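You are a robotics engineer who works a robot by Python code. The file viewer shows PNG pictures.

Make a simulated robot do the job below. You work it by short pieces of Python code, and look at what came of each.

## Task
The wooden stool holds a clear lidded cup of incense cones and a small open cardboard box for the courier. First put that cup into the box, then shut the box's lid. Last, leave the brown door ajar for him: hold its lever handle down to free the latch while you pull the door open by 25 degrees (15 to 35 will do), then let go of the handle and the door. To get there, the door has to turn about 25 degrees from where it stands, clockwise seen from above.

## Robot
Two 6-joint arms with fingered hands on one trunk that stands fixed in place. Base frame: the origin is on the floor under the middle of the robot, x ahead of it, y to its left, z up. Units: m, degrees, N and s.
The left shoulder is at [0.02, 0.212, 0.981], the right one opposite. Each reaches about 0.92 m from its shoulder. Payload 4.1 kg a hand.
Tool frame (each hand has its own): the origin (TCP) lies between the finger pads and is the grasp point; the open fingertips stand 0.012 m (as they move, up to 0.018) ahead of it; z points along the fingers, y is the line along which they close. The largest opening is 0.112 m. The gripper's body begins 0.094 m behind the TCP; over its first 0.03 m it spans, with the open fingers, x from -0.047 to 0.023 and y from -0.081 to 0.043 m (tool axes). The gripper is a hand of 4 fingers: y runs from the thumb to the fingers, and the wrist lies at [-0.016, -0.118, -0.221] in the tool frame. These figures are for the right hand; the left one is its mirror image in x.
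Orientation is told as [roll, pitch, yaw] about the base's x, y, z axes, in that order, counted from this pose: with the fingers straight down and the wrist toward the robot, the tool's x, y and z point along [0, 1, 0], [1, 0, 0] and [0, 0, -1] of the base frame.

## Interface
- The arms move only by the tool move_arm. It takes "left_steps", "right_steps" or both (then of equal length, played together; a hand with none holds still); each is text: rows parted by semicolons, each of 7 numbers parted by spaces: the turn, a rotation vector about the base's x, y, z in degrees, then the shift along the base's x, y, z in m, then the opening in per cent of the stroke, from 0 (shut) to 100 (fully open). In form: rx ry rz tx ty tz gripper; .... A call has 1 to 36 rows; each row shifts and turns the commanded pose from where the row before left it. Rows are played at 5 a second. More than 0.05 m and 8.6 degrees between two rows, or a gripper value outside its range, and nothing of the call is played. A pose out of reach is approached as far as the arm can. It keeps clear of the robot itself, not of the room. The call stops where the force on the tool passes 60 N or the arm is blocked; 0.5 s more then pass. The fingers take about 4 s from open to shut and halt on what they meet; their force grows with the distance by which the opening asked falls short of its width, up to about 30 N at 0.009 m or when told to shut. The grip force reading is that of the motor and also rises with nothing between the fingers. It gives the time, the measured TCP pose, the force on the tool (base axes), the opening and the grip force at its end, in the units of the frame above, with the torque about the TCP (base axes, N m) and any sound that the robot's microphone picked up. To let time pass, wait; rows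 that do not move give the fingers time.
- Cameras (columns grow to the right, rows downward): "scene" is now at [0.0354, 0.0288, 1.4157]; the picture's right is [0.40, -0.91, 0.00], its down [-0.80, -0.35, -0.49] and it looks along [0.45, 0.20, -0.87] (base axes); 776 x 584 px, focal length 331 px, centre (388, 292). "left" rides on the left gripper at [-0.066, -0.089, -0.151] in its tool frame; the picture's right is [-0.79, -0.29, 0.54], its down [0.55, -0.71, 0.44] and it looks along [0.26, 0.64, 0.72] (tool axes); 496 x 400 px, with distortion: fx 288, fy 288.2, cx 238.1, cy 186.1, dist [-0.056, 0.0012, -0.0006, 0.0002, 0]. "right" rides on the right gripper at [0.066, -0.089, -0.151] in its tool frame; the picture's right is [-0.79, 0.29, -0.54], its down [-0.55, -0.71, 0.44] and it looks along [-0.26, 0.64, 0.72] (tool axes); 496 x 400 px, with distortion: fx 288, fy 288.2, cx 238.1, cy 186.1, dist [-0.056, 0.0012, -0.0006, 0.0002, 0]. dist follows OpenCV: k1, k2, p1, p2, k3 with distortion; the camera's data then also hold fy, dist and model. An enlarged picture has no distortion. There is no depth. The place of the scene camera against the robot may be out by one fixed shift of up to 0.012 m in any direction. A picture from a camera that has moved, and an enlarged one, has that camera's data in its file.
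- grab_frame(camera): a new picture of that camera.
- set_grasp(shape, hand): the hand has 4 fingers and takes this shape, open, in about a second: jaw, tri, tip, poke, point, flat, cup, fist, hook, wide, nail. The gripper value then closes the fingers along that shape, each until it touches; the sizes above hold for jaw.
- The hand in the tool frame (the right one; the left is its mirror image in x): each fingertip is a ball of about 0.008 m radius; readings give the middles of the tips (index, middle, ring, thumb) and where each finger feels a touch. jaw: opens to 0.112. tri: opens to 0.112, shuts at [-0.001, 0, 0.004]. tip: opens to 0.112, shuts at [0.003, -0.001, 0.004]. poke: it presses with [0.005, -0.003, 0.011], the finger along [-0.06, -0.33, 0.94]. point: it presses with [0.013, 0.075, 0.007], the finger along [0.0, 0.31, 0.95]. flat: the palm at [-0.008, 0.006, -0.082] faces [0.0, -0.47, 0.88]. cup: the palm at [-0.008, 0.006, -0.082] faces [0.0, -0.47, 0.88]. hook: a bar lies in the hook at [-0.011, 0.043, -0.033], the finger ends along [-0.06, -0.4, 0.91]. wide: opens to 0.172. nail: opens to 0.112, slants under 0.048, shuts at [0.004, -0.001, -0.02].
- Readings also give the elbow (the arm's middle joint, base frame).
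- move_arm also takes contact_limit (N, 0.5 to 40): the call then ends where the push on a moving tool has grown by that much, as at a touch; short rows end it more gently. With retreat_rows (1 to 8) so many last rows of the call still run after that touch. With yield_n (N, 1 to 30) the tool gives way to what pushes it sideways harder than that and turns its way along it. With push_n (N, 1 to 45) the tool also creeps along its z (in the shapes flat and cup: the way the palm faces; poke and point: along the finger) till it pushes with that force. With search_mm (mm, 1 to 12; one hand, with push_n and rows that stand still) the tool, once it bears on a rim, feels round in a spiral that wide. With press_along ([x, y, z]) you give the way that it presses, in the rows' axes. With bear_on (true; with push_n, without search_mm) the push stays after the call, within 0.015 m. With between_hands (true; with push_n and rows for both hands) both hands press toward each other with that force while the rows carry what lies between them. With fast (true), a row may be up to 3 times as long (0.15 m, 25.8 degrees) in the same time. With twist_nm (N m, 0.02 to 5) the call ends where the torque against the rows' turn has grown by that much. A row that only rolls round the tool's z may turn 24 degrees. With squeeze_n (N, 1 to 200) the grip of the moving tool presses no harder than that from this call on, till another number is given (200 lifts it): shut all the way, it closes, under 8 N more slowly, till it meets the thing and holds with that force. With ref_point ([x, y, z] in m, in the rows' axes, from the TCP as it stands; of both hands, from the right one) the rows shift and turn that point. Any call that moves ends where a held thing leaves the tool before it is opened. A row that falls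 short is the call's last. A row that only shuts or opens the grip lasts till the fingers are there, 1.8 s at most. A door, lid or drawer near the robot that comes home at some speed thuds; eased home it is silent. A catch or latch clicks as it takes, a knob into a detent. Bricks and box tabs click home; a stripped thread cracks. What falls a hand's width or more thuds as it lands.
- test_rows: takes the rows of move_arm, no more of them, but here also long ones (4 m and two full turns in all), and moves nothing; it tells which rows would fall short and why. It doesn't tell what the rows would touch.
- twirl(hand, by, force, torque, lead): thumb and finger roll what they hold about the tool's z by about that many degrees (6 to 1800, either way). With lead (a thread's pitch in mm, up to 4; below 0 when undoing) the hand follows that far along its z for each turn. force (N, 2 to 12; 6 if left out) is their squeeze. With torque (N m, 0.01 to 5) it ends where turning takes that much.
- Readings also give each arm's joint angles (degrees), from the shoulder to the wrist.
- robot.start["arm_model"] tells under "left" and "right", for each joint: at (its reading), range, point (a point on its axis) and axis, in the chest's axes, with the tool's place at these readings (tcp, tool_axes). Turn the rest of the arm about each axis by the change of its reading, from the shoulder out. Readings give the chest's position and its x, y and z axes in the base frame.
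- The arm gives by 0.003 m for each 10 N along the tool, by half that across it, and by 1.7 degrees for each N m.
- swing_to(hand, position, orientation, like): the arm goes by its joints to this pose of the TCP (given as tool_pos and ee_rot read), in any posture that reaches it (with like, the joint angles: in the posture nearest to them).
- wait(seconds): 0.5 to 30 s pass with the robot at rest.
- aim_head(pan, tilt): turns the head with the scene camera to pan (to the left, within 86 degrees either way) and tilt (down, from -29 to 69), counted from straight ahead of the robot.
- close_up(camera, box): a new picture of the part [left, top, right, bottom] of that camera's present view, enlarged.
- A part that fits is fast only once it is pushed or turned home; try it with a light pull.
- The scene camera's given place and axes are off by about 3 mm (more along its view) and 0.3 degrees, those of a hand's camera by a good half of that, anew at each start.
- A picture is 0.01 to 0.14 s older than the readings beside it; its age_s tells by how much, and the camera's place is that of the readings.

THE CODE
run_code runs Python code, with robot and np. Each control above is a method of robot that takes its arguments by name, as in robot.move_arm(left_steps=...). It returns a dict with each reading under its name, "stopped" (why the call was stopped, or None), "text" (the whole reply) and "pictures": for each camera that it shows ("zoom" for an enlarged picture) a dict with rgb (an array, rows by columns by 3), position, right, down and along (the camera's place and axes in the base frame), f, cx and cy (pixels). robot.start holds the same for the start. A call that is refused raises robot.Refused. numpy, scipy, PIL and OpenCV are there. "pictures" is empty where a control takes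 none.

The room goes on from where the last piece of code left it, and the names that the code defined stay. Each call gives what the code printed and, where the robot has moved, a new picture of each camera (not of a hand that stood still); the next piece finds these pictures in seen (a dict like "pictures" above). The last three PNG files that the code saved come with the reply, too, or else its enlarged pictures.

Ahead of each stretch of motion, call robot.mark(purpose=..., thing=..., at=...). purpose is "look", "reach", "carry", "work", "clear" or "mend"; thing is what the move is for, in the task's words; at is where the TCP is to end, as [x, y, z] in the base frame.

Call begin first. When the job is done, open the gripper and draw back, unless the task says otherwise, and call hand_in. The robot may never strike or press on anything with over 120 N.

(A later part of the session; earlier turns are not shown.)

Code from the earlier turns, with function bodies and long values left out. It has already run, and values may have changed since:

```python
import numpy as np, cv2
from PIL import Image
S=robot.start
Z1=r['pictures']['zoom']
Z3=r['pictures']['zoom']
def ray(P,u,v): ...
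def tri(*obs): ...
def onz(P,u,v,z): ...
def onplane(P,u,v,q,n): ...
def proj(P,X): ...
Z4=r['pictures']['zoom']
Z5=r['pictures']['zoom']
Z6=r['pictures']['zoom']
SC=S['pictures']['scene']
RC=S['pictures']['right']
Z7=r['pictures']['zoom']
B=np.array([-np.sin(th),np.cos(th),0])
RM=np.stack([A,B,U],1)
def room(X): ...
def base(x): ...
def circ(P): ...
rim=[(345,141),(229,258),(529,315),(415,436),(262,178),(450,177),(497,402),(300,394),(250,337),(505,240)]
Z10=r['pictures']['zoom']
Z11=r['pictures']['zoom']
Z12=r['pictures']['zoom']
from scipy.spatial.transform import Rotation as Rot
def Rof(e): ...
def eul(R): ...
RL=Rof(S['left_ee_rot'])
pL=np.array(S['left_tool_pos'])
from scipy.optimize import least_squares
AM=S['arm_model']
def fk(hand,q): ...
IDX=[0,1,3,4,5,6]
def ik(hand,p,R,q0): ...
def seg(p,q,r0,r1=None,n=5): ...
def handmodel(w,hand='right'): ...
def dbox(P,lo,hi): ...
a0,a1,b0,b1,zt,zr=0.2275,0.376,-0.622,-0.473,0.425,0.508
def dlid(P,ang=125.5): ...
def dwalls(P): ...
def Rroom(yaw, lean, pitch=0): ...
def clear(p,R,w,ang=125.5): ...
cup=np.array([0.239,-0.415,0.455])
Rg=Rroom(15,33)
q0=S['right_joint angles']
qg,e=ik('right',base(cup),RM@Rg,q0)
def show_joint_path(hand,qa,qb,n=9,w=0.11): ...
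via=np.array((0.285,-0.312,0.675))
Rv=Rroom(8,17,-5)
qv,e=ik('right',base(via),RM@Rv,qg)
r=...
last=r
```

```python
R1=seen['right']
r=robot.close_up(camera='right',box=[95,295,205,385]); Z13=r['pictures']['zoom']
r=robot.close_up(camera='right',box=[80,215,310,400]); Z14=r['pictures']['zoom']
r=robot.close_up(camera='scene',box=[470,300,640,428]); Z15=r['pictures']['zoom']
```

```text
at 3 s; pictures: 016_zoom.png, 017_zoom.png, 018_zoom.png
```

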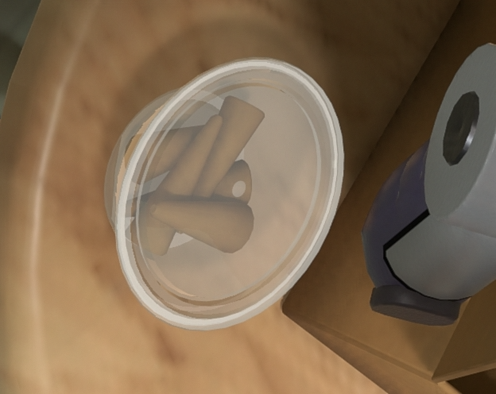

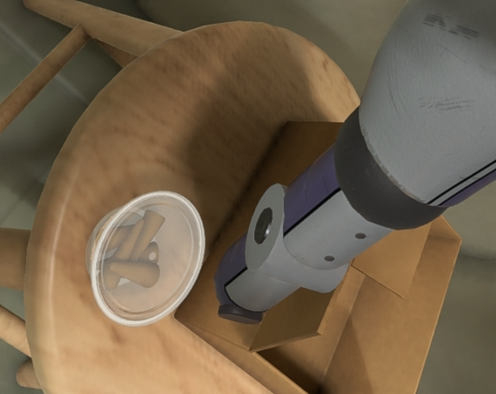

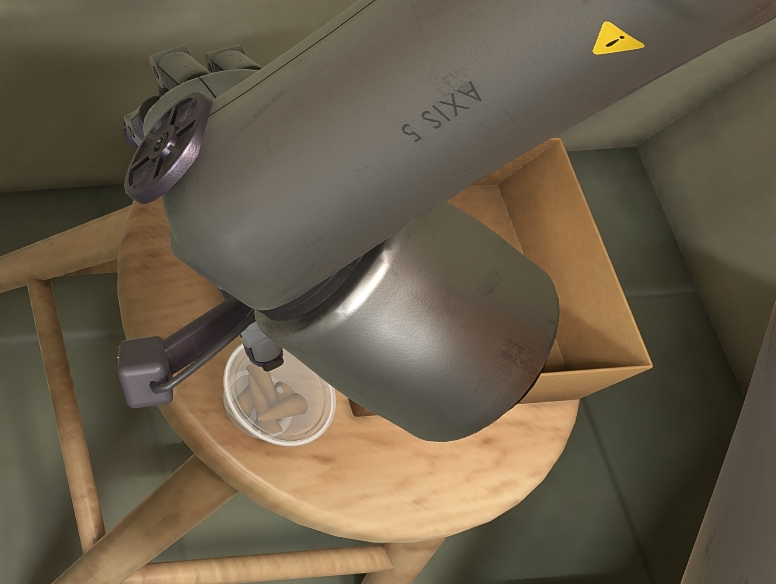

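```python
print('vent hole',room(tri((Z13,238,189),(Z7,379,285))[0]),tri((Z13,238,189),(Z7,379,285))[1])
print('box bottom NL',room(tri((Z13,282,310),(Z7,579,356))[0]),tri((Z13,282,310),(Z7,579,356))[1])
print('box bottom FL',room(tri((Z14,286,121),(Z5,258,80))[0]),tri((Z14,286,121),(Z5,258,80))[1])
print('hinge near',room(tri((Z14,251,350),(Z7,724,274))[0]),tri((Z14,251,350),(Z7,724,274))[1])
print('lid corner',room(tri((Z14,321,334),(Z7,568,155))[0]),tri((Z14,321,334),(Z7,568,155))[1])
print('flap near tip',room(tri((Z14,405,299),(Z1,384,287),(Z3,26,363))[0]),tri((Z14,405,299),(Z1,384,287),(Z3,26,363))[1])
print('FR',room(tri((Z14,462,240),(Z1,561,138),(Z3,345,74))[0]),tri((Z14,462,240),(Z1,561,138),(Z3,345,74))[1])
print('hand cams only: FR',room(tri((Z14,462,240),(Z3,345,74))[0]),'flap',room(tri((Z14,405,299),(Z10,62,312))[0]),'hinge',room(tri((Z14,251,350),(Z10,422,228))[0]))
rim2=[(262,58),(344,165),(200,330),(115,232),(310,78),(160,108),(300,278),(140,302),(205,73),(250,318)]
for z in (0.455,0.46,0.465,0.47,0.475):
    c,r_,e=circ([room(onz(Z13,*p,z)) for p in rim2]); c2,r2,e=circ([room(onz(Z7,*p,z)) for p in rim]); print(z,c,r_,c2,r2)
def axes(hand,q):
    m=AM[hand]; R=np.eye(3); out=[]
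    for i in range(7):
        ax=np.array(m['axis'][i]); out.append(R@ax)
        if np.linalg.norm(ax)>0: R=R@Rot.from_rotvec(ax/np.linalg.norm(ax)*np.radians(q[i]-m['at'][i])).as_matrix()
    return np.array(out)
q=last['right_joint angles']; p,R,pts=fk('right',q); ax=axes('right',q)
for d in (-0.12,-0.1,-0.05,0,0.05,0.1,0.12): print(d,proj(Z15,pts[5]+d*ax[5]))
print(1511.8/((pts[5]-Z15['position'])@Z15['along']))
```

```text
vent hole [ 0.2372 -0.4024  0.4952] [0.0044, 0.0044]
box bottom NL [ 0.2261 -0.4635  0.4534] [0.0047, 0.0047]
box bottom FL [ 0.3583 -0.4474  0.4795] [0.0018, 0.0018]
hinge near [ 0.2262 -0.46    0.5342] [0.0046, 0.0046]
lid corner [ 0.2236 -0.3688  0.6628] [0.0038, 0.0038]
flap near tip [ 0.2506 -0.3985  0.6614] [0.004, 0.0056, 0.0021]
FR [ 0.3736 -0.6129  0.5264] [0.0033, 0.006, 0.0031]
hand cams only: FR [ 0.376  -0.6135  0.5288] flap [ 0.2529 -0.4003  0.6639] hinge [ 0.2307 -0.4681  0.5277]
0.455 [ 0.2476 -0.4285] 0.03677076906984577 [ 0.2408 -0.4181] 0.034476932086059016
0.46 [ 0.2468 -0.4255] 0.03624875360888755 [ 0.2397 -0.4159] 0.034297495570571525
0.465 [ 0.2461 -0.4226] 0.035726738147928955 [ 0.2387 -0.4137] 0.034118059055079794
0.47 [ 0.2453 -0.4196] 0.0352047226869735 [ 0.2377 -0.4115] 0.03393862253959031
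0.475 [ 0.2445 -0.4166] 0.03468270722601732 [ 0.2367 -0.4093] 0.033759186024101454
-0.12 [713.4419 490.8666]
-0.1 [663.611  457.7835]
-0.05 [539.7094 375.5241]
0 [416.764  293.8995]
0.05 [294.7638 212.9024]
0.1 [173.6978 132.5257]
0.12 [125.5307 100.5471]
2877.7284393233776
at 3 s; pictures: none, as the robot has not moved
```

```python
def camaxes(P): return np.stack([P['right'],P['down'],P['along']],1)
def corr(P,kind,x):
    Q=dict(P); C=camaxes(P)
    if kind=='s':
        Q['position']=P['position']+x[0:3]; C=C@Rot.from_rotvec(x[3:6]).as_matrix()
    else:
        o=6 if kind=='r' else 12
        Q['position']=P['position']+C@x[o:o+3]; C=C@Rot.from_rotvec(x[o+3:o+6]).as_matrix()
    Q['right'],Q['down'],Q['along']=C.T; return Q
OBS={'FR':[(Z1,'s',561,138),(Z3,'r',345,74),(Z14,'r',462,240),(Z4,'l',403,37)],
'NR':[(Z5,'s',733,301),(Z3,'r',372,247)],
'hingeN':[(Z7,'s',724,274),(Z10,'r',422,228),(Z13,'r',434,380)],
'lidN':[(Z7,'s',568,155),(Z14,'r',320,334)],
'lidF':[(Z1,'s',272,80),(Z11,'l',232,38)],
'flapF':[(Z1,'s',326,108),(Z3,'r',23,169),(Z4,'l',398,160)],
'flapN':[(Z1,'s',384,287),(Z10,'r',59,313),(Z14,'r',405,299)],
'floorFR':[(Z1,'s',499,184),(Z3,'r',328,88),(Z4,'l',396,75)],
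'botNL':[(Z7,'s',579,356),(Z13,'r',282,310)],
'vent':[(Z7,'s',379,285),(Z13,'r',238,189)]}
KNOWN=[(pL+RL@S['left_fingertips'][0],Z12,'s',473,341),(pL+RL@S['left_fingertips'][1],Z12,'s',421,324)]
def BA():
    names=list(OBS); X0=np.concatenate([tri(*[(o[0],o[2],o[3]) for o in OBS[n]])[0] for n in names])
    sig=np.r_[[0.007]*3,[np.radians(.25)]*3,[0.0018]*3,[np.radians(.15)]*3,[0.0018]*3,[np.radians(.15)]*3]
    def f(x):
        res=[x[:18]/sig]
        for i,n in enumerate(names):
            X=x[22+3*i:25+3*i]
            for P,k,u,v in OBS[n]: res.append((proj(corr(P,k,x),X)-[u,v])/(1.0+P['f']/1500))
        for X,P,k,u,v in KNOWN: res.append((proj(corr(P,k,x),X)-[u,v])/3)
        for P,k,pts in RIMS:
            Q=corr(P,k,x); res.append([(np.linalg.norm(onz(Q,*p,x[20])[:2]-x[18:20])-x[21])/0.0008 for p in pts])
        return np.concatenate(res)
    s=least_squares(f,np.r_[np.zeros(18),0.4,-0.25,0.47,0.034,X0],x_scale=0.01); x=s.x
    sd=np.sqrt(np.diag(np.linalg.inv(s.jac.T@s.jac)))
    print('cost',s.cost,len(s.fun)-len(x)); print(x[:3],np.degrees(x[3:6]),x[6:9],np.degrees(x[9:12]),x[12:15],np.degrees(x[15:18]),sd[:3])
    print('cup',room(x[18:21]),x[21],sd[18:22])
    for i,n in enumerate(names): print(n,room(x[22+3*i:25+3*i]),sd[22+3*i:25+3*i])
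    return x
RIMS=[(Z7,'s',rim),(Z13,'r',rim2)]
XC=BA()
```

```text
cost 4.576516078571419 42
[ 0.005  -0.0016  0.0025] [ 0.1257 -0.0518 -0.1094] [-0.0006  0.0002 -0.0006] [-0.0578 -0.0049 -0.0018] [-0.0005 -0.0005  0.0006] [ 0.0279 -0.0759 -0.0284] [0.0028 0.002  0.0014]
cup [ 0.2414 -0.4088  0.4873] 0.03341125694432843 [0.0023 0.0018 0.0044 0.0003]
FR [ 0.3745 -0.6125  0.5296] [0.0022 0.0014 0.0025]
NR [ 0.23   -0.613   0.5277] [0.0021 0.0017 0.0041]
hingeN [ 0.2295 -0.4669  0.5282] [0.0016 0.001  0.0023]
lidN [ 0.2284 -0.3779  0.6541] [0.0018 0.0016 0.0028]
lidF [ 0.3738 -0.3779  0.6556] [0.0022 0.0016 0.0043]
flapF [ 0.3514 -0.3985  0.6647] [0.0017 0.001  0.0025]
flapN [ 0.252  -0.3988  0.6645] [0.0015 0.0009 0.0019]
floorFR [ 0.3747 -0.6137  0.4491] [0.0026 0.0018 0.0047]
botNL [ 0.2297 -0.4681  0.4501] [0.0028 0.0029 0.0056]
vent [ 0.2415 -0.4091  0.4872] [0.0034 0.003  0.0073]
at 3 s; pictures: none, as the robot has not moved
```

```python
a0,a1,b0,b1,zt,zr=0.229,0.3745,-0.613,-0.467,0.449,0.5285
def armmodel(hand,q):
    p,R,pts=fk(hand,q); ax=axes(hand,q); w=pts[5]; s=SIDE[hand]
    L=seg(w-0.02*s*ax[5],w+0.075*s*ax[5],0.043,0.04,5)+seg(w+0.075*s*ax[5],pts[4],0.038,0.042,7)+seg(pts[4],pts[3],0.042,0.055,3)+seg(pts[3],pts[1],0.055,0.06,9)
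    return np.array(L)
SIDE={'right':1,'left':1}
def draw(P,spheres,name,scale=1):
    im=cv2.resize(np.ascontiguousarray(P['rgb']),None,fx=scale,fy=scale)
    for s in spheres:
        z=(s[:3]-P['position'])@P['along']
        if z>0.03:
            u=proj(P,s[:3])*scale; 
            if np.abs(u).max()<5000: cv2.circle(im,(int(u[0]),int(u[1])),max(1,int(s[3]*P['f']/z*scale)),(0,255,0),1)
    Image.fromarray(im).save(name)
draw(corr(seen['scene'],'s',XC),np.r_[armmodel('right',last['right_joint angles']),armmodel('left',last['left_joint angles'])],'ov.png')
def dshelf(P): return dbox(P,np.array([-1.0,-1.05,0]),np.array([0.10,-0.642,2.0]))
def armclear(p,R,q0,ang=125.5):
    q,e=ik('right',base(p),RM@R,q0); M=armmodel('right',q); P=room(M[:,:3])
    return q,e,(dlid(P,ang)-M[:,3]).min(),(dshelf(P)-M[:,3]).min()
cupc=np.array([0.2414,-0.4088,0.4873])
lat=lambda yaw: np.array([-np.sin(np.radians(yaw)),np.cos(np.radians(yaw)),0])
pg=cupc-0.006*lat(15)+[0,0,-0.0145]
print(pg,clear(pg,Rg,0.095),armclear(pg,Rg,qg))
for yaw in (0,15,30,40,45,50):
    best=[]
    for a in np.arange(0.28,0.335,0.0025):
        for b in np.arange(-0.58,-0.52,0.0025):
            p=np.array([a,b,0.476]); cc=p+0.006*lat(yaw)
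            c=clear(p,Rroom(yaw,33),0.082); cw=min(cc[0]-a0,a1-cc[0],cc[1]-b0,b1-cc[1])-0.003-0.034
            best.append((min(c[0],c[1],cw),a,b,c,cw))
    bb=max(best,key=lambda x:x[0]); print(yaw,np.round(bb[:3],4),np.round(bb[3],4),round(bb[4],4),armclear([bb[1],bb[2],0.476],Rroom(yaw,33),qg))
```

```text
[ 0.243  -0.4146  0.4728] (np.float64(0.013347309391942563), np.float64(0.03122572096033733), np.float64(0.005909649308037945)) (array([ 18.9649,  87.074 ,   0.    , 123.7557,  -6.2315, -79.1779, -78.3989]), np.float64(3.57306914266625e-11), np.float64(0.07928240328528603), np.float64(0.1432742106725646))
0 [ 0.0071  0.2975 -0.545 ] [0.0071 0.0085 0.0091] 0.0315 (array([ 19.5638,  81.1997,   0.    , 101.9887,   3.9393, -56.6563, -71.9183]), np.float64(5.297592649705387e-12), np.float64(-0.01113457466386666), np.float64(0.12697702684365747))
15 [ 0.0063  0.3025 -0.575 ] [0.0283 0.0063 0.0091] 0.0068 (array([ 26.9883,  78.2429,   0.    ,  99.9572, -16.66  , -46.8488, -73.4601]), np.float64(9.157294347584972e-10), np.float64(0.032443371301441405), np.float64(0.08441546199118707))
30 [ 0.0029  0.3025 -0.5725] [0.0308 0.0029 0.0091] 0.0087 (array([ 32.0373,  76.6933,   0.    ,  99.7535, -37.3334, -40.5868, -71.5054]), np.float64(5.043364573000356e-12), np.float64(0.06976914750665075), np.float64(0.05103483367406404))
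40 [ 0.0026  0.305  -0.565 ] [0.0238 0.0026 0.0091] 0.0156 (array([ 34.5939,  76.2857,   0.    ,  98.6304, -52.3959, -36.7866, -67.6687]), np.float64(5.632838280950811e-09), np.float64(0.0897506487077736), np.float64(0.033729981523312816))
45 [ 0.0025  0.305  -0.5625] [0.022  0.0025 0.0091] 0.0177 (array([ 36.0877,  76.2047,   0.    ,  97.5364, -61.3442, -35.0657, -64.3491]), np.float64(1.345171012395592e-13), np.float64(0.09986908760832752), np.float64(0.02582261176931834))
50 [ 0.0027  0.3075 -0.56  ] [0.0207 0.0027 0.0091] 0.0199 (array([ 37.3363,  76.4155,   0.    ,  95.6892, -71.2388, -33.5935, -59.6687]), np.float64(4.562426943727254e-11), np.float64(0.10887359834218266), np.float64(0.022699244828982126))
at 3 s; pictures: ov.png
```

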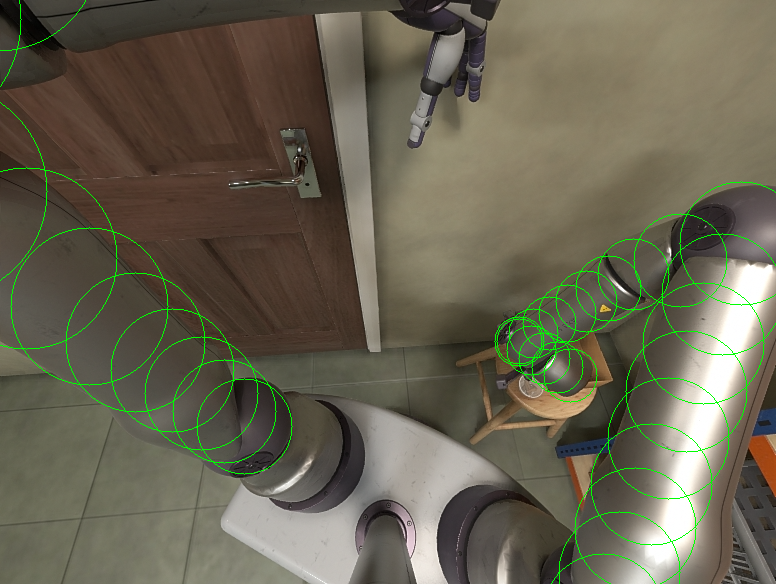

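```python
from scipy.interpolate import CubicSpline, PchipInterpolator
from scipy.spatial.transform import RotationSpline
def armmodel(hand,q):
    p,R,pts=fk(hand,q); ax=axes(hand,q); w=pts[5]; s=SIDE[hand]; o=(-1 if hand=='right' else 1)*ax[3]
    L=seg(w-0.02*s*ax[5],w+0.075*s*ax[5],0.043,0.04,5)+seg(w+0.075*s*ax[5],pts[4],0.038,0.042,7)+seg(pts[4],pts[3],0.042,0.055,3)+seg(pts[3],pts[1],0.055,0.06,9)+seg(pts[3]+0.055*o,pts[1]+0.055*o,0.05,0.05,9)
    return np.array(L)
CMD={'right':[room(last['right_tool_pos']),RM.T@Rof(last['right_ee_rot']),100.],'left':[room(last['left_tool_pos']),RM.T@Rof(last['left_ee_rot']),100.]}
def path(hand,wps,step=0.03,rstep=6.5,n=None,ease=True,start=None):
    W=[start or CMD[hand]]+[list(w) for w in wps]
    P=np.array([w[0] for w in W],float); Rs=Rot.from_matrix([w[1] for w in W]); G=np.array([w[2] for w in W],float)
    d=np.maximum(np.linalg.norm(np.diff(P,axis=0),axis=1)/step,np.degrees((Rs[1:]*Rs[:-1].inv()).magnitude())/rstep)+1e-3
    t=np.r_[0,np.cumsum(d)]
    n=n or int(np.ceil(t[-1]*(1.25 if ease else 1)))
    s=np.linspace(0,1,n+1)[1:]
    if ease: s=0.5*s+0.5*(3*s*s-2*s**3)
    s=s*t[-1]
    return list(zip(PchipInterpolator(t,P)(s),RotationSpline(t,Rs)(s).as_matrix(),np.interp(s,t,G)))
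def rows(hand,poses):
    p,R,g=CMD[hand]; out=[]
    for p2,R2,g2 in poses:
        rv=base(Rot.from_matrix(R2@R.T).as_rotvec(degrees=True)); dp=base(np.array(p2)-p)
        out.append('%.3f %.3f %.3f %.5f %.5f %.5f %.1f'%(*rv,*dp,g2)); p,R=np.array(p2),R2
    return '; '.join(out)
def brief(r,hand):
    print('t',r['time_s'],'stopped',r['stopped'],'| tcp',room(r[hand+'_tool_pos']),'eul',eul(RM.T@Rof(r[hand+'_ee_rot'])).round(1),'F',room(r[hand+'_ft_force']).round(1),'T',room(r[hand+'_torque']).round(2),'w',r[hand+'_gripper_width'],'grip',r[hand+'_finger_force'])
    for l in r['text'].split('\n'):
        if not any(l.startswith(k) for k in ('time_s','chest','head',('left' if hand=='right' else 'right')+'_',hand+'_tool',hand+'_ee',hand+'_ft_force:',hand+'_torque',hand+'_gripper',hand+'_finger_force')): print('   ',l)
def go(right=None,left=None,**kw):
    global last
    args={}
    if right is not None: args['right_steps']=rows('right',right)
    if left is not None: args['left_steps']=rows('left',left)
    r=robot.move_arm(**args,**kw); last=r
    for h,ps in (('right',right),('left',left)):
        if ps is None: continue
        if r['stopped'] or any(k in kw for k in('yield_n','push_n')) or np.linalg.norm(room(r[h+'_tool_pos'])-ps[-1][0])>0.008: CMD[h]=[room(r[h+'_tool_pos']),RM.T@Rof(r[h+'_ee_rot']),ps[-1][2]]
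        else: CMD[h]=[np.array(ps[-1][0]),ps[-1][1],ps[-1][2]]
        brief(r,h)
    return r
def dcup(P,c):
    rr=np.linalg.norm(P[:,:2]-c[:2],axis=1); h=P[:,2]-c[2]
    rad=np.where(h>-0.007,0.0335,0.030+(np.maximum(h,-0.038)+0.007)*0.27)
    d1=np.hypot(np.maximum(rr-rad,0),np.maximum(h,0))
    d2=np.hypot(np.maximum(rr-0.0335,0),np.maximum(np.abs(h+0.0035)-0.0035,0))
    return np.minimum(d1,d2)
def check(poses,cupat=None,ang=125.5):
    q=last['right_joint angles']
    for i,(p,R,g) in enumerate(poses):
        an=ang[i] if np.ndim(ang) else ang
        q,e,cl,cs=armclear(p,R,q,an); H=handmodel(g*0.00112); P=p+H[:,:3]@R.T
        print(i,p.round(3),int(g),q[IDX].round(0),'e%.3f'%e,'lid/wall/top',(np.array(clear(p,R,g*0.00112,an))*1000).round(0),'arm lid %d shelf %d'%(cl*1000,cs*1000),'cup %d'%((dcup(P,cupat)-H[:,3]).min()*1000) if cupat is not None else '')
pre=pg-0.055*Rg[:,2]+[0.003,0.004,0]
ps=path('right',[((0.262,-0.335,0.595),Rroom(13,28,-2),92),(pre,Rg,86)],step=0.025)
check(ps,cupc)
print(robot.test_rows(right_steps=rows('right',ps))['text'])
```

```text
0 [ 0.281 -0.314  0.661] 98 [-16.  59. 140.  23. -54. -54.] e0.000 lid/wall/top [ 33. 182. 192.] arm lid 207 shelf 241 cup 177
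1 [ 0.276 -0.318  0.644] 97 [-15.  63. 141.  21. -61. -54.] e0.000 lid/wall/top [ 29. 170. 175.] arm lid 192 shelf 244 cup 158
2 [ 0.271 -0.324  0.624] 95 [-13.  68. 141.  19. -69. -56.] e0.000 lid/wall/top [ 28. 155. 155.] arm lid 176 shelf 244 cup 137
3 [ 0.264 -0.332  0.603] 92 [-10.  74. 141.  16. -76. -58.] e0.000 lid/wall/top [ 29. 136. 134.] arm lid 160 shelf 238 cup 114
4 [ 0.258 -0.341  0.581] 90 [ -6.  78. 140.  13. -82. -62.] e0.000 lid/wall/top [ 31. 118. 113.] arm lid 146 shelf 223 cup 91
5 [ 0.252 -0.352  0.561] 89 [ -1.  81. 138.   9. -85. -65.] e0.000 lid/wall/top [ 24. 102.  93.] arm lid 135 shelf 201 cup 70
6 [ 0.246 -0.363  0.543] 88 [  4.  83. 136.   6. -86. -69.] e0.000 lid/wall/top [16. 88. 76.] arm lid 126 shelf 177 cup 52
7 [ 0.241 -0.374  0.529] 86 [  8.  84. 135.   2. -87. -72.] e0.000 lid/wall/top [13. 74. 62.] arm lid 121 shelf 155 cup 39
8 [ 0.238 -0.382  0.519] 86 [ 11.  85. 133.  -0. -87. -74.] e0.000 lid/wall/top [15. 65. 52.] arm lid 117 shelf 140 cup 30
every row is in reach
right fingertips at the last pose, as now bent (base frame): [[0.431, -0.175, 0.51], [0.445, -0.188, 0.523], [0.457, -0.201, 0.539], [0.345, -0.269, 0.518]]
at 3 s; pictures: scene
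```

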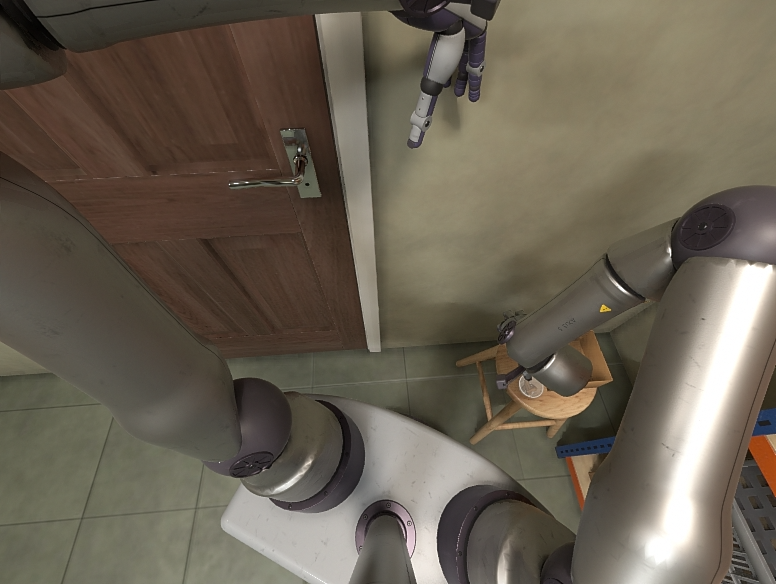

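```python
pre=pg-0.05*Rg[:,2]+[0.003,0.008,0]
ps=path('right',[((0.262,-0.332,0.595),Rroom(13,28,-2),92),(pre,Rg,86)],step=0.025)
r=go(right=ps)
r=robot.close_up(camera='right',box=[130,110,360,296]); Z16=r['pictures']['zoom']
r=robot.close_up(camera='scene',box=[470,300,640,428]); Z17=r['pictures']['zoom']
r=robot.close_up(camera='left',box=[396,150,496,290]); Z18=r['pictures']['zoom']
```

```text
t 5.2 stopped None | tcp [ 0.237  -0.381   0.5156] eul [-33.1   0.3  15.4] F [ 0.4 -0.3  0. ] T [ 0.01 -0.    0.  ] w 0.0945 grip 0.1
    right_shape: jaw
    right_fingertips: [[0.011, 0.0553, 0.0053], [-0.0109, 0.0555, 0.0042], [-0.0327, 0.0572, 0.0005], [0.0001, -0.0566, 0.0025]]
    right_joint angles: [11.6, 85.3, 0.0, 133.1, -0.7, -86.9, -75.1]
    right_elbow: [0.3844, -0.281, 0.9463]
    right joints allow a turn about the tool's z of: [270.0, -60.0]
at 5 s; pictures: scene, right, 022_zoom.png, 023_zoom.png, 024_zoom.png
```

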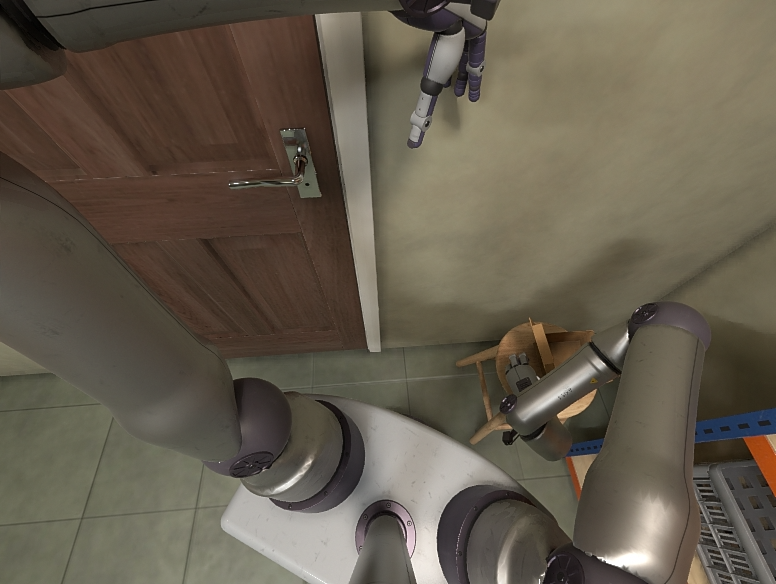

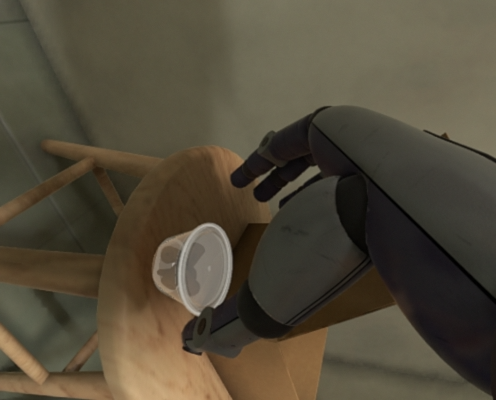

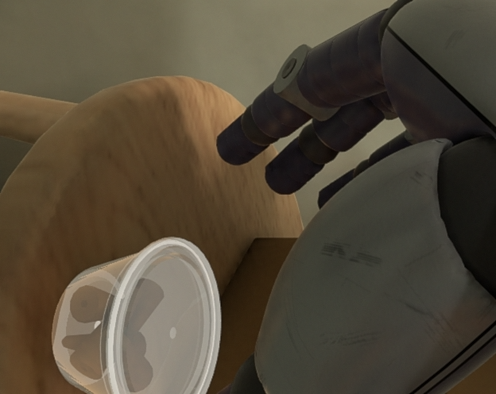

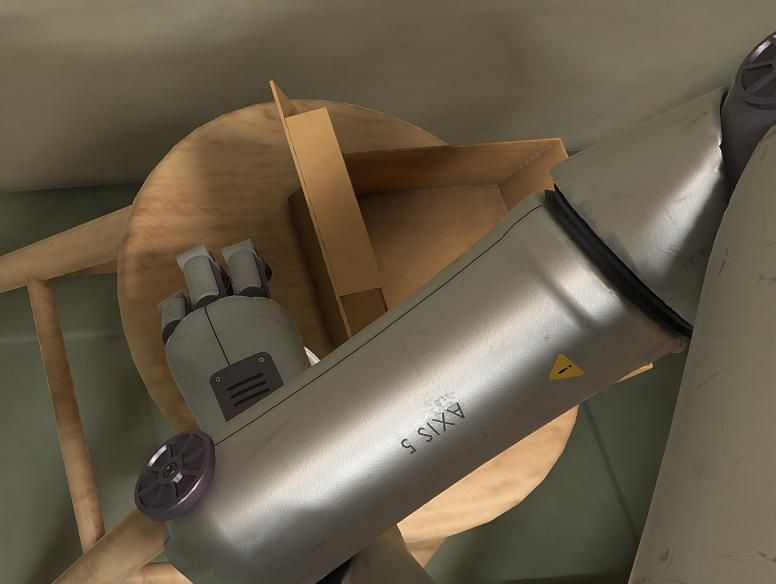

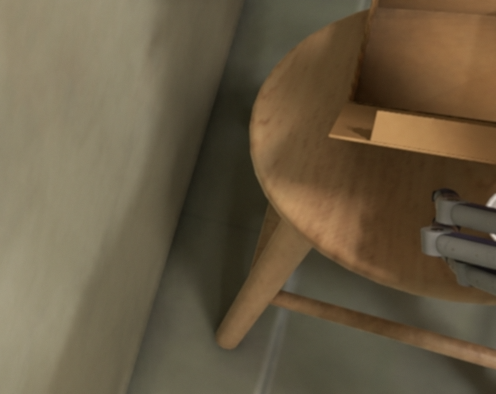

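```python
OBS['vent'].append((Z16,'r',173,333)); OBS['botFL']=[(Z5,'s',258,80),(Z16,'r',222,299)][:1]+[(Z14,'r',286,121)]
OBS['hingeF']=[(Z16,'r',254,238),(Z18,'l',350,102),(Z3,'r',155,122)]
del OBS['botFL']
XC=BA()
r=robot.close_up(camera='right',box=[125,205,275,326]); Z19=r['pictures']['zoom']
Q=corr(Z19,'r',XC); im=np.ascontiguousarray(Z19['rgb']).copy()
for t in np.linspace(0,2*np.pi,40):
    for rr,z,col in ((XC[21],XC[20],(255,0,0)),(0.0215,zt,(0,255,0))):
        u=proj(Q,[XC[18]+rr*np.cos(t),XC[19]+rr*np.sin(t),z]); cv2.circle(im,(int(round(u[0])),int(round(u[1]))),1,col,-1)
Image.fromarray(im).resize((992,800)).save('ov.png')
```

```text
cost 194.05236097970368 47
[ 0.007  -0.0037  0.0029] [-0.0218 -0.2905 -0.3137] [-0.0013  0.0019  0.003 ] [-0.0331  0.1242  0.1987] [-0.0026 -0.0006 -0.0006] [-0.2099 -0.3571  0.3279] [0.0028 0.0019 0.0013]
cup [ 0.242  -0.4083  0.488 ] 0.033150236435729445 [0.002  0.0017 0.0039 0.0003]
FR [ 0.3769 -0.6141  0.5248] [0.002  0.0013 0.0025]
NR [ 0.2318 -0.6145  0.5246] [0.0019 0.0016 0.004 ]
hingeN [ 0.231  -0.469   0.5246] [0.0014 0.0009 0.0022]
lidN [ 0.2292 -0.3787  0.6523] [0.0016 0.0016 0.0027]
lidF [ 0.3776 -0.3769  0.6469] [0.0021 0.0016 0.0043]
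flapF [ 0.3545 -0.4002  0.6552] [0.0015 0.001  0.0024]
flapN [ 0.2533 -0.401   0.6612] [0.0013 0.0009 0.0018]
floorFR [ 0.379  -0.6182  0.4348] [0.0024 0.0018 0.0047]
botNL [ 0.2307 -0.4678  0.4499] [0.0025 0.0027 0.0052]
vent [ 0.2428 -0.4105  0.4848] [0.0011 0.0011 0.0015]
hingeF [ 0.3815 -0.4782  0.4465] [0.0018 0.0011 0.0018]
at 5 s; pictures: ov.png
```

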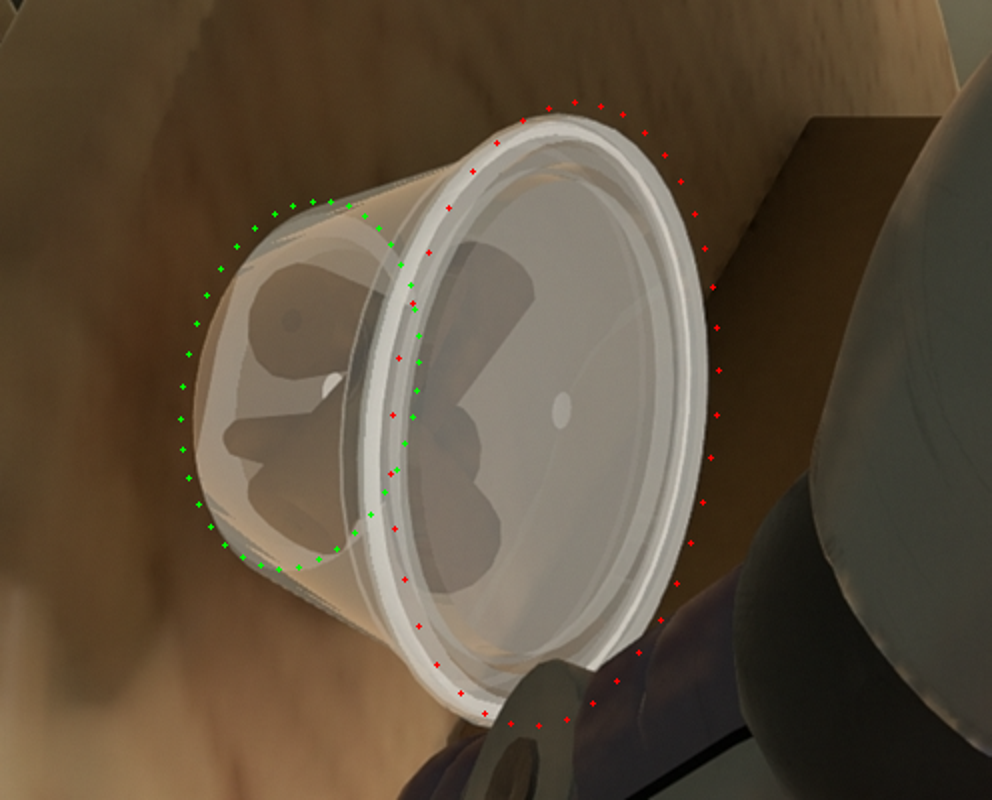

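```python
OBS['hingeF']=[(Z18,'l',350,102),(Z3,'r',155,122)]
OBS['botFL']=[(Z5,'s',258,80),(Z19,'r',404,58)]
OBS['vent'][-1]=(Z19,'r',280.5,205)
XC=BA()
```

```text
cost 6.641148466593253 46
[ 0.0048 -0.0023  0.0029] [ 0.1141 -0.1013 -0.1518] [-0.0008  0.0005 -0.0003] [-0.0679 -0.0121 -0.0008] [-0.0006 -0.0005  0.0007] [ 0.0461 -0.0955 -0.0154] [0.0028 0.0019 0.0013]
cup [ 0.2412 -0.4087  0.4877] 0.03336652001089767 [0.002  0.0017 0.0039 0.0003]
FR [ 0.3744 -0.6125  0.5293] [0.0021 0.0013 0.0025]
NR [ 0.2299 -0.6127  0.5282] [0.0019 0.0016 0.004 ]
hingeN [ 0.2294 -0.4668  0.5282] [0.0015 0.0009 0.0023]
lidN [ 0.2283 -0.3781  0.6539] [0.0017 0.0016 0.0028]
lidF [ 0.3743 -0.3786  0.6541] [0.0021 0.0016 0.0043]
flapF [ 0.3515 -0.3985  0.6645] [0.0016 0.001  0.0025]
flapN [ 0.2518 -0.3988  0.6644] [0.0014 0.0009 0.0018]
floorFR [ 0.3748 -0.6136  0.4488] [0.0025 0.0018 0.0047]
botNL [ 0.2294 -0.4678  0.4506] [0.0026 0.0027 0.0053]
vent [ 0.2417 -0.4101  0.4853] [0.0011 0.0011 0.0014]
hingeF [ 0.3728 -0.4682  0.5308] [0.0019 0.0014 0.0048]
botFL [ 0.3755 -0.4679  0.4483] [0.0022 0.0012 0.0019]
at 5 s; pictures: none, as the robot has not moved
```

```python
cupc=np.array([0.2414,-0.4095,0.487]); pg=cupc-0.0055*lat(15)+[0,0,-0.0135]
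ps=path('right',[(pg,Rg,84)],step=0.016)
r=go(right=ps)
if not r['stopped'] and np.linalg.norm(r['right_ft_force'])<2:
    r=go(right=[(pg,Rg,46),(pg,Rg,46)],squeeze_n=8)
r=robot.close_up(camera='right',box=[130,130,390,340]); Z20=r['pictures']['zoom']
r=robot.close_up(camera='scene',box=[470,300,640,428]); Z21=r['pictures']['zoom']
```

```text
t 6.5 stopped None | tcp [ 0.241  -0.4166  0.4734] eul [-33.2   0.2  15.4] F [-0.4  0.2  0.4] T [ 0.   -0.01  0.02] w 0.0931 grip 0.1
    right_shape: jaw
    right_fingertips: [[0.011, 0.0553, 0.0053], [-0.0107, 0.0547, 0.0043], [-0.0335, 0.0565, -0.001], [0.0005, -0.0551, 0.0036]]
    right_joint angles: [19.9, 86.6, 0.0, 124.3, -7.1, -79.1, -79.4]
    right_elbow: [0.3726, -0.326, 0.9239]
    right joints allow a turn about the tool's z of: [280.0, -60.0]
t 8.6 stopped None | tcp [ 0.241  -0.4165  0.4736] eul [-33.    0.2  15.4] F [0.1 0.6 0. ] T [ 0.03 -0.01  0.03] w 0.0504 grip 1.6
    right_mean force: [-0.05, -0.15, 0.08]
    right_shape: jaw
    right_fingertips: [[0.0093, 0.033, 0.0049], [-0.0107, 0.0325, 0.005], [-0.0305, 0.0283, -0.0004], [0.0, -0.0337, 0.004]]
    right_touch: [[0.0069, 0.0317, -0.0152], [-0.0092, 0.0279, 0.0015], -, [-0.0011, -0.0309, -0.0088]]
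    right_joint angles: [19.9, 86.6, 0.0, 124.4, -7.0, -79.1, -79.3]
    right_elbow: [0.3726, -0.326, 0.9239]
    right joints allow a turn about the tool's z of: [280.0, -60.0]
at 9 s; pictures: scene, right, 029_zoom.png, 030_zoom.png
```

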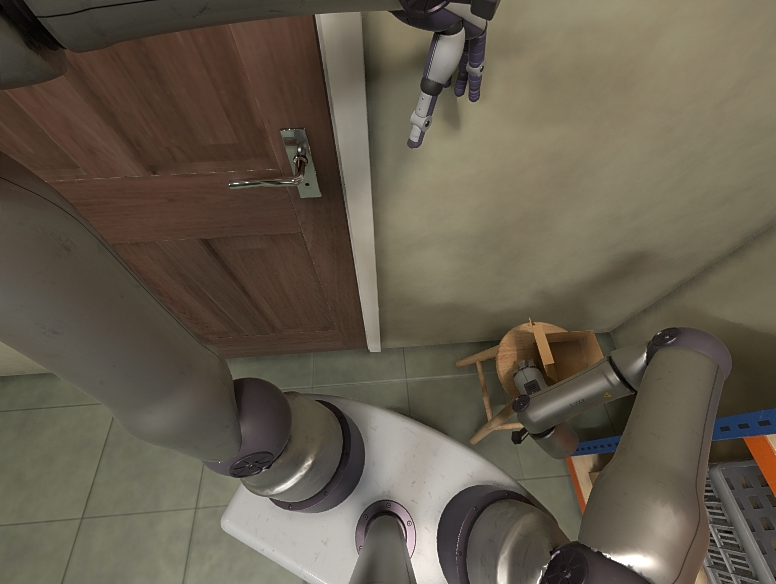

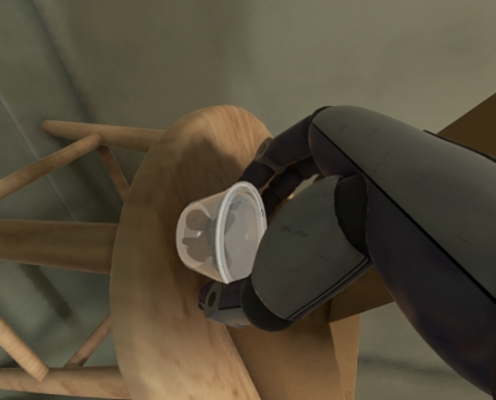

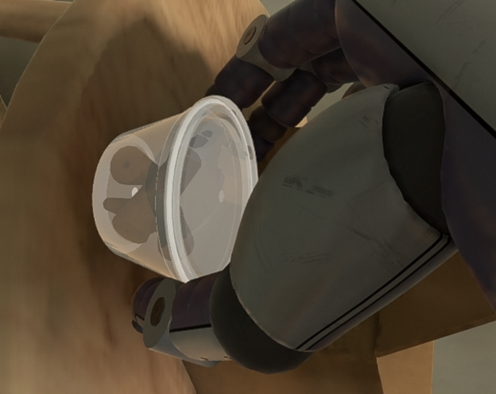

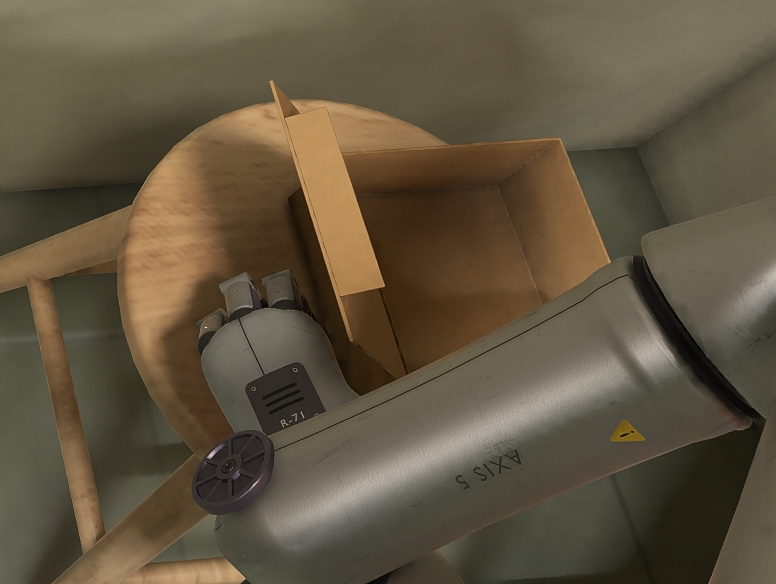

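```python
r=go(right=[(pg,Rg,41)],squeeze_n=5)
r=robot.close_up(camera='right',box=[130,130,390,340]); Z22=r['pictures']['zoom']
Rr=Rof(last['right_ee_rot']);pr=np.array(last['right_tool_pos'])
print('thumb IP disc',(onplane(corr(Z20,'r',XC),158,311,pr+Rr[:,0]*0.0085,Rr[:,0])-pr)@Rr)
print('index PIP disc',(onplane(corr(Z20,'r',XC),250,35,pr+Rr[:,0]*0.019,Rr[:,0])-pr)@Rr, 'was',(onplane(corr(RC,'r',XC),264,146,np.array(S['right_tool_pos'])+Rof(S['right_ee_rot'])[:,0]*0.0205,Rof(S['right_ee_rot'])[:,0])-S['right_tool_pos'])@Rof(S['right_ee_rot']))
print('thumb MCP',(onplane(corr(Z20,'r',XC),268,316,pr+Rr[:,0]*0.0017,Rr[:,0])-pr)@Rr)
over=np.array([0.300,-0.563,0.575])
ps=path('right',[((0.228,-0.408,0.492),Rg,41),((0.165,-0.405,0.525),Rg,41),((0.142,-0.45,0.56),Rg,41),((0.165,-0.525,0.585),Rg,41),((0.25,-0.558,0.588),Rg,41),(over,Rg,41)],step=0.028)
check([(p,R,70) for p,R,g in ps])
print(robot.test_rows(right_steps=rows('right',ps))['text'])
```

```text
t 9.3 stopped None | tcp [ 0.241  -0.4165  0.4737] eul [-33.    0.2  15.4] F [-0.5 -1.4  0.4] T [ 0.02 -0.    0.02] w 0.0508 grip 5.0
    right_mean force: [0.05, 0.08, 0.0]
    right_shape: jaw
    right_fingertips: [[0.0091, 0.0334, 0.0041], [-0.0109, 0.0333, 0.0046], [-0.0312, 0.0274, -0.0001], [-0.0001, -0.033, 0.0031]]
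    right_touch: [[0.0086, 0.0305, -0.0069], [-0.0088, 0.0273, -0.0008], -, [-0.0011, -0.0307, -0.0084]]
    right_joint angles: [19.9, 86.6, 0.0, 124.4, -7.0, -79.1, -79.3]
    right_elbow: [0.3726, -0.326, 0.9239]
    right joints allow a turn about the tool's z of: [280.0, -60.0]
thumb IP disc [ 0.0085 -0.0432 -0.0165]
index PIP disc [ 0.019   0.0497 -0.0357] was [ 0.0205  0.0492 -0.0413]
thumb MCP [ 0.0017 -0.0475 -0.0571]
0 [ 0.236 -0.411  0.483] 70 [ 19.  86. 127.  -6. -81. -78.] e0.000 lid/wall/top [12. 33. 17.] arm lid 90 shelf 102 
1 [ 0.226 -0.408  0.494] 70 [ 19.  85. 130.  -6. -83. -79.] e0.000 lid/wall/top [11. 36. 27.] arm lid 103 shelf 97 
2 [ 0.209 -0.406  0.503] 70 [ 21.  84. 133.  -8. -86. -80.] e0.000 lid/wall/top [11. 37. 36.] arm lid 117 shelf 87 
3 [ 0.188 -0.406  0.512] 70 [ 24.  84. 137. -10. -89. -83.] e0.000 lid/wall/top [14. 38. 45.] arm lid 134 shelf 74 
4 [ 0.169 -0.405  0.522] 70 [ 28.  83. 141. -13. -91. -86.] e0.000 lid/wall/top [19. 41. 55.] arm lid 152 shelf 63 
5 [ 0.156 -0.411  0.535] 70 [ 30.  80. 144. -15. -91. -88.] e0.000 lid/wall/top [18. 44. 68.] arm lid 170 shelf 52 
6 [ 0.145 -0.433  0.551] 70 [ 34.  75. 146. -17. -87. -89.] e0.000 lid/wall/top [24. 47. 84.] arm lid 183 shelf 37 
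7 [ 0.142 -0.456  0.563] 70 [ 36.  70. 146. -19. -81. -89.] e0.000 lid/wall/top [31. 47. 96.] arm lid 187 shelf 29 
8 [ 0.147 -0.483  0.574] 70 [ 37.  65. 143. -20. -75. -87.] e0.000 lid/wall/top [ 33.  44. 107.] arm lid 187 shelf 27 
9 [ 0.156 -0.509  0.582] 70 [ 37.  61. 140. -21. -68. -84.] e0.000 lid/wall/top [ 43.  44. 115.] arm lid 186 shelf 28 
10 [ 0.167 -0.527  0.585] 70 [ 36.  60. 137. -21. -64. -82.] e0.000 lid/wall/top [ 53.  42. 118.] arm lid 181 shelf 30 
11 [ 0.186 -0.539  0.587] 70 [ 34.  59. 134. -20. -61. -80.] e0.000 lid/wall/top [ 60.  40. 120.] arm lid 171 shelf 34 
12 [ 0.21  -0.549  0.587] 70 [ 31.  59. 130. -18. -57. -78.] e0.000 lid/wall/top [ 68.  46. 121.] arm lid 157 shelf 39 
13 [ 0.235 -0.555  0.588] 70 [ 28.  60. 126. -16. -54. -76.] e0.000 lid/wall/top [ 74.  60. 121.] arm lid 142 shelf 45 
14 [ 0.256 -0.559  0.588] 70 [ 26.  60. 123. -15. -52. -75.] e0.000 lid/wall/top [ 76.  53. 121.] arm lid 130 shelf 50 
15 [ 0.273 -0.561  0.584] 70 [ 24.  61. 120. -13. -50. -75.] e0.000 lid/wall/top [ 76.  46. 117.] arm lid 119 shelf 54 
16 [ 0.288 -0.563  0.579] 70 [ 23.  63. 117. -12. -49. -74.] e0.000 lid/wall/top [ 68.  42. 112.] arm lid 108 shelf 58 
17 [ 0.3   -0.563  0.575] 70 [ 22.  64. 115. -11. -47. -74.] e0.000 lid/wall/top [ 58.  38. 108.] arm lid 100 shelf 61 
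every row is in reach
right fingertips at the last pose, as now bent (base frame): [[0.551, -0.328, 0.568], [0.562, -0.34, 0.579], [0.568, -0.355, 0.593], [0.508, -0.379, 0.574]]
at 9 s; pictures: scene, 033_zoom.png
```

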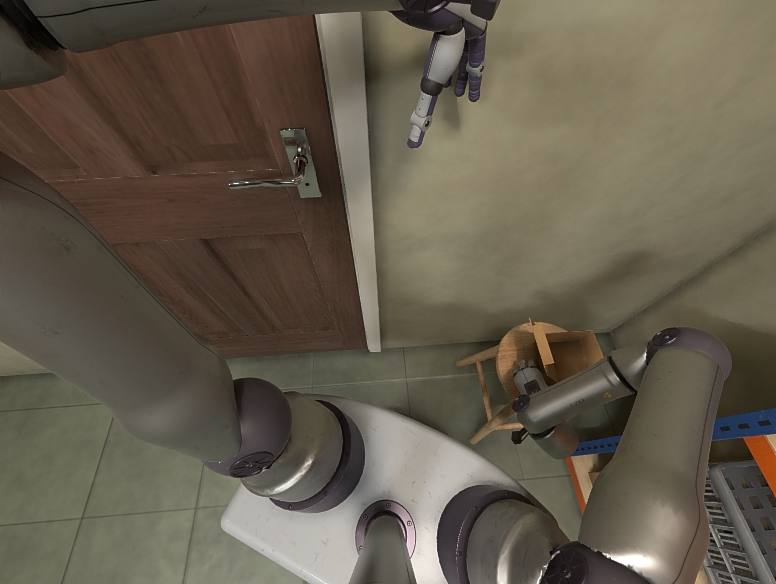

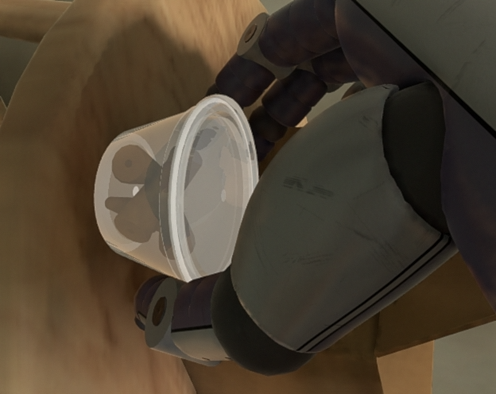

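```python
draw(corr(seen['scene'],'s',XC),np.r_[armmodel('right',last['right_joint angles']),armmodel('left',last['left_joint angles'])],'ov.png',1.5)
Q=corr(Z6,'s',XC)
print(room(onz(Q,248,257,0)),room(onz(Q,255,283,0)), room(onplane(Q,775,164,B*-0.647,B)),room(onplane(Q,775,227,B*-0.647,B)))
def handmodel(w,hand='right'):
    h=w/2+0.008; L=[]
    for x,zt_,yp in ((0.012,0.004,0.051),(-0.011,0.004,0.056),(-0.034,0.0,0.052)):
        pip=[x,yp,-0.036]
        L+=seg([x,h,zt_],pip,0.008,0.010)+seg(pip,[x,0.032,-0.074],0.010,0.013)
    mcp=[0,-0.047,-0.054]; ip=[0,-(0.043+(h-0.033)*0.55),-0.0165]
    L+=seg([0,-h,0.002],ip,0.008,0.010,3)+seg(ip,mcp,0.009,0.012)+seg(mcp,[0.003,-0.032,-0.1],0.013,0.021)
    for x in (-0.034,-0.013,0.008): L+=seg([x,0.026,-0.080],[x,-0.04,-0.122],0.017,0.019,7)
    L+=seg([-0.016,-0.058,-0.141],[-0.016,-0.118,-0.221],0.034,0.045)
    L+=[[0.068,-0.095,-0.158,0.02]]
    L=np.array(L)
    if hand=='left': L[:,0]*=-1
    return L
Ry=lambda y:Rroom(y,33)
over=np.array([0.298,-0.56,0.572])
ps=path('right',[((0.228,-0.406,0.491),Ry(13),41),((0.172,-0.408,0.508),Ry(3),41),((0.148,-0.455,0.53),Ry(-5),41),((0.175,-0.525,0.57),Ry(-3),41),((0.25,-0.555,0.582),Ry(7),41),(over,Ry(13),41)],step=0.028)
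check([(p,R,50) for p,R,g in ps])
for p,R,g in ps:
    c=p+0.0055*lat(10); tt=np.linspace(0,6.28,30)
    P=np.r_[np.c_[c[0]+.0335*np.cos(tt),c[1]+.0335*np.sin(tt),0*tt+c[2]+0.01],np.c_[c[0]+.022*np.cos(tt),c[1]+.022*np.sin(tt),0*tt+c[2]-0.025]]
    print(int(1000*min(dwalls(P).min(),dlid(P).min())),end=' ')
print(robot.test_rows(right_steps=rows('right',ps))['text'])
for y in (5,8,10,13,15):
  for b in (-0.555,-0.565):
    print(y,b,[ (a,(np.array(clear(np.array([a,b,0.476]),Ry(y),0.078))*1000).round(0)[:2]) for a in (0.296,0.299,0.302)],armclear(np.array([0.299,b,0.476]),Ry(y),qg)[2:])
```

```text
[ 0.102  -0.6514  0.    ] [ 0.0642 -0.6505  0.    ] [ 0.1007 -0.647   0.8416] [ 0.0626 -0.647   0.8176]
0 [ 0.236 -0.409  0.484] 50 [ 18.  87. 127.  -5. -82. -78.] e0.000 lid/wall/top [14. 31. 17.] arm lid 91 shelf 107 
1 [ 0.224 -0.406  0.493] 50 [ 18.  86. 130.  -4. -85. -77.] e0.000 lid/wall/top [13. 33. 26.] arm lid 102 shelf 107 
2 [ 0.203 -0.406  0.499] 50 [ 19.  87. 133.  -2. -90. -76.] e0.000 lid/wall/top [13. 30. 32.] arm lid 112 shelf 102 
3 [ 0.18  -0.407  0.505] 50 [ 20.  88. 135.  -1. -95. -73.] e0.000 lid/wall/top [16. 28. 38.] arm lid 121 shelf 99 
4 [ 0.164 -0.413  0.513] 50 [ 20.  88. 137.   2. -98. -70.] e0.000 lid/wall/top [10. 31. 46.] arm lid 126 shelf 97 
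5 [ 0.151 -0.438  0.523] 50 [ 23.  84. 138.   2. -96. -70.] e0.000 lid/wall/top [13. 34. 56.] arm lid 133 shelf 78 
6 [ 0.149 -0.464  0.535] 50 [ 25.  79. 138.   3. -92. -69.] e0.000 lid/wall/top [17. 33. 68.] arm lid 134 shelf 65 
7 [ 0.155 -0.489  0.55 ] 50 [ 26.  74. 137.   2. -86. -70.] e0.000 lid/wall/top [20. 30. 83.] arm lid 129 shelf 55 
8 [ 0.166 -0.513  0.564] 50 [ 27.  69. 136.   1. -80. -71.] e0.000 lid/wall/top [40. 29. 97.] arm lid 129 shelf 50 
9 [ 0.179 -0.529  0.572] 50 [ 27.  66. 134.  -1. -74. -72.] e0.000 lid/wall/top [ 54.  28. 105.] arm lid 130 shelf 48 
10 [ 0.201 -0.541  0.577] 50 [ 26.  64. 130.  -3. -68. -73.] e0.000 lid/wall/top [ 64.  31. 110.] arm lid 127 shelf 50 
11 [ 0.226 -0.55   0.581] 50 [ 25.  63. 127.  -4. -62. -74.] e0.000 lid/wall/top [ 72.  44. 114.] arm lid 122 shelf 53 
12 [ 0.249 -0.555  0.582] 50 [ 23.  63. 123.  -5. -57. -74.] e0.000 lid/wall/top [ 75.  46. 115.] arm lid 115 shelf 56 
13 [ 0.269 -0.558  0.58 ] 50 [ 23.  63. 120.  -7. -54. -74.] e0.000 lid/wall/top [ 75.  42. 113.] arm lid 108 shelf 59 
14 [ 0.285 -0.56   0.576] 50 [ 22.  64. 117.  -8. -51. -74.] e0.000 lid/wall/top [ 67.  41. 109.] arm lid 101 shelf 61 
15 [ 0.298 -0.56   0.572] 50 [ 21.  65. 115.  -9. -49. -74.] e0.000 lid/wall/top [ 61.  44. 105.] arm lid 94 shelf 63 
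30 33 37 47 51 49 47 48 43 33 24 27 28 29 37 38 every row is in reach
right fingertips at the last pose, as now bent (base frame): [[0.549, -0.327, 0.565], [0.56, -0.34, 0.576], [0.565, -0.354, 0.59], [0.504, -0.376, 0.571]]
5 -0.555 [(0.296, array([17.,  2.])), (0.299, array([17.,  5.])), (0.302, array([16.,  5.]))] (np.float64(-0.0006599217261611251), np.float64(0.07542916400479614))
5 -0.565 [(0.296, array([20.,  2.])), (0.299, array([17.,  5.])), (0.302, array([14.,  5.]))] (np.float64(0.004228349345297602), np.float64(0.07198252795958342))
8 -0.555 [(0.296, array([17.,  0.])), (0.299, array([17.,  3.])), (0.302, array([17.,  5.]))] (np.float64(0.006246223624245741), np.float64(0.07080116005153927))
8 -0.565 [(0.296, array([26.,  0.])), (0.299, array([24.,  3.])), (0.302, array([21.,  5.]))] (np.float64(0.011274588030414187), np.float64(0.06779452621751403))
10 -0.555 [(0.296, array([17., -0.])), (0.299, array([17.,  3.])), (0.302, array([17.,  6.]))] (np.float64(0.011080715396597926), np.float64(0.0679960535940017))
10 -0.565 [(0.296, array([26., -0.])), (0.299, array([26.,  3.])), (0.302, array([25.,  6.]))] (np.float64(0.01619202166281334), np.float64(0.06523448022386417))
13 -0.555 [(0.296, array([16., -1.])), (0.299, array([16.,  2.])), (0.302, array([16.,  5.]))] (np.float64(0.018535082757009158), np.float64(0.06411969041880854))
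13 -0.565 [(0.296, array([26., -1.])), (0.299, array([26.,  2.])), (0.302, array([26.,  5.]))] (np.float64(0.023767990033382876), np.float64(0.061539821166091066))
15 -0.555 [(0.296, array([15., -2.])), (0.299, array([15.,  1.])), (0.302, array([15.,  4.]))] (np.float64(0.02358746955537109), np.float64(0.06164378491757043))
15 -0.565 [(0.296, array([25., -2.])), (0.299, array([25.,  1.])), (0.302, array([25.,  4.]))] (np.float64(0.028878049165960686), np.float64(0.05917877097809314))
at 9 s; pictures: scene, ov.png
```

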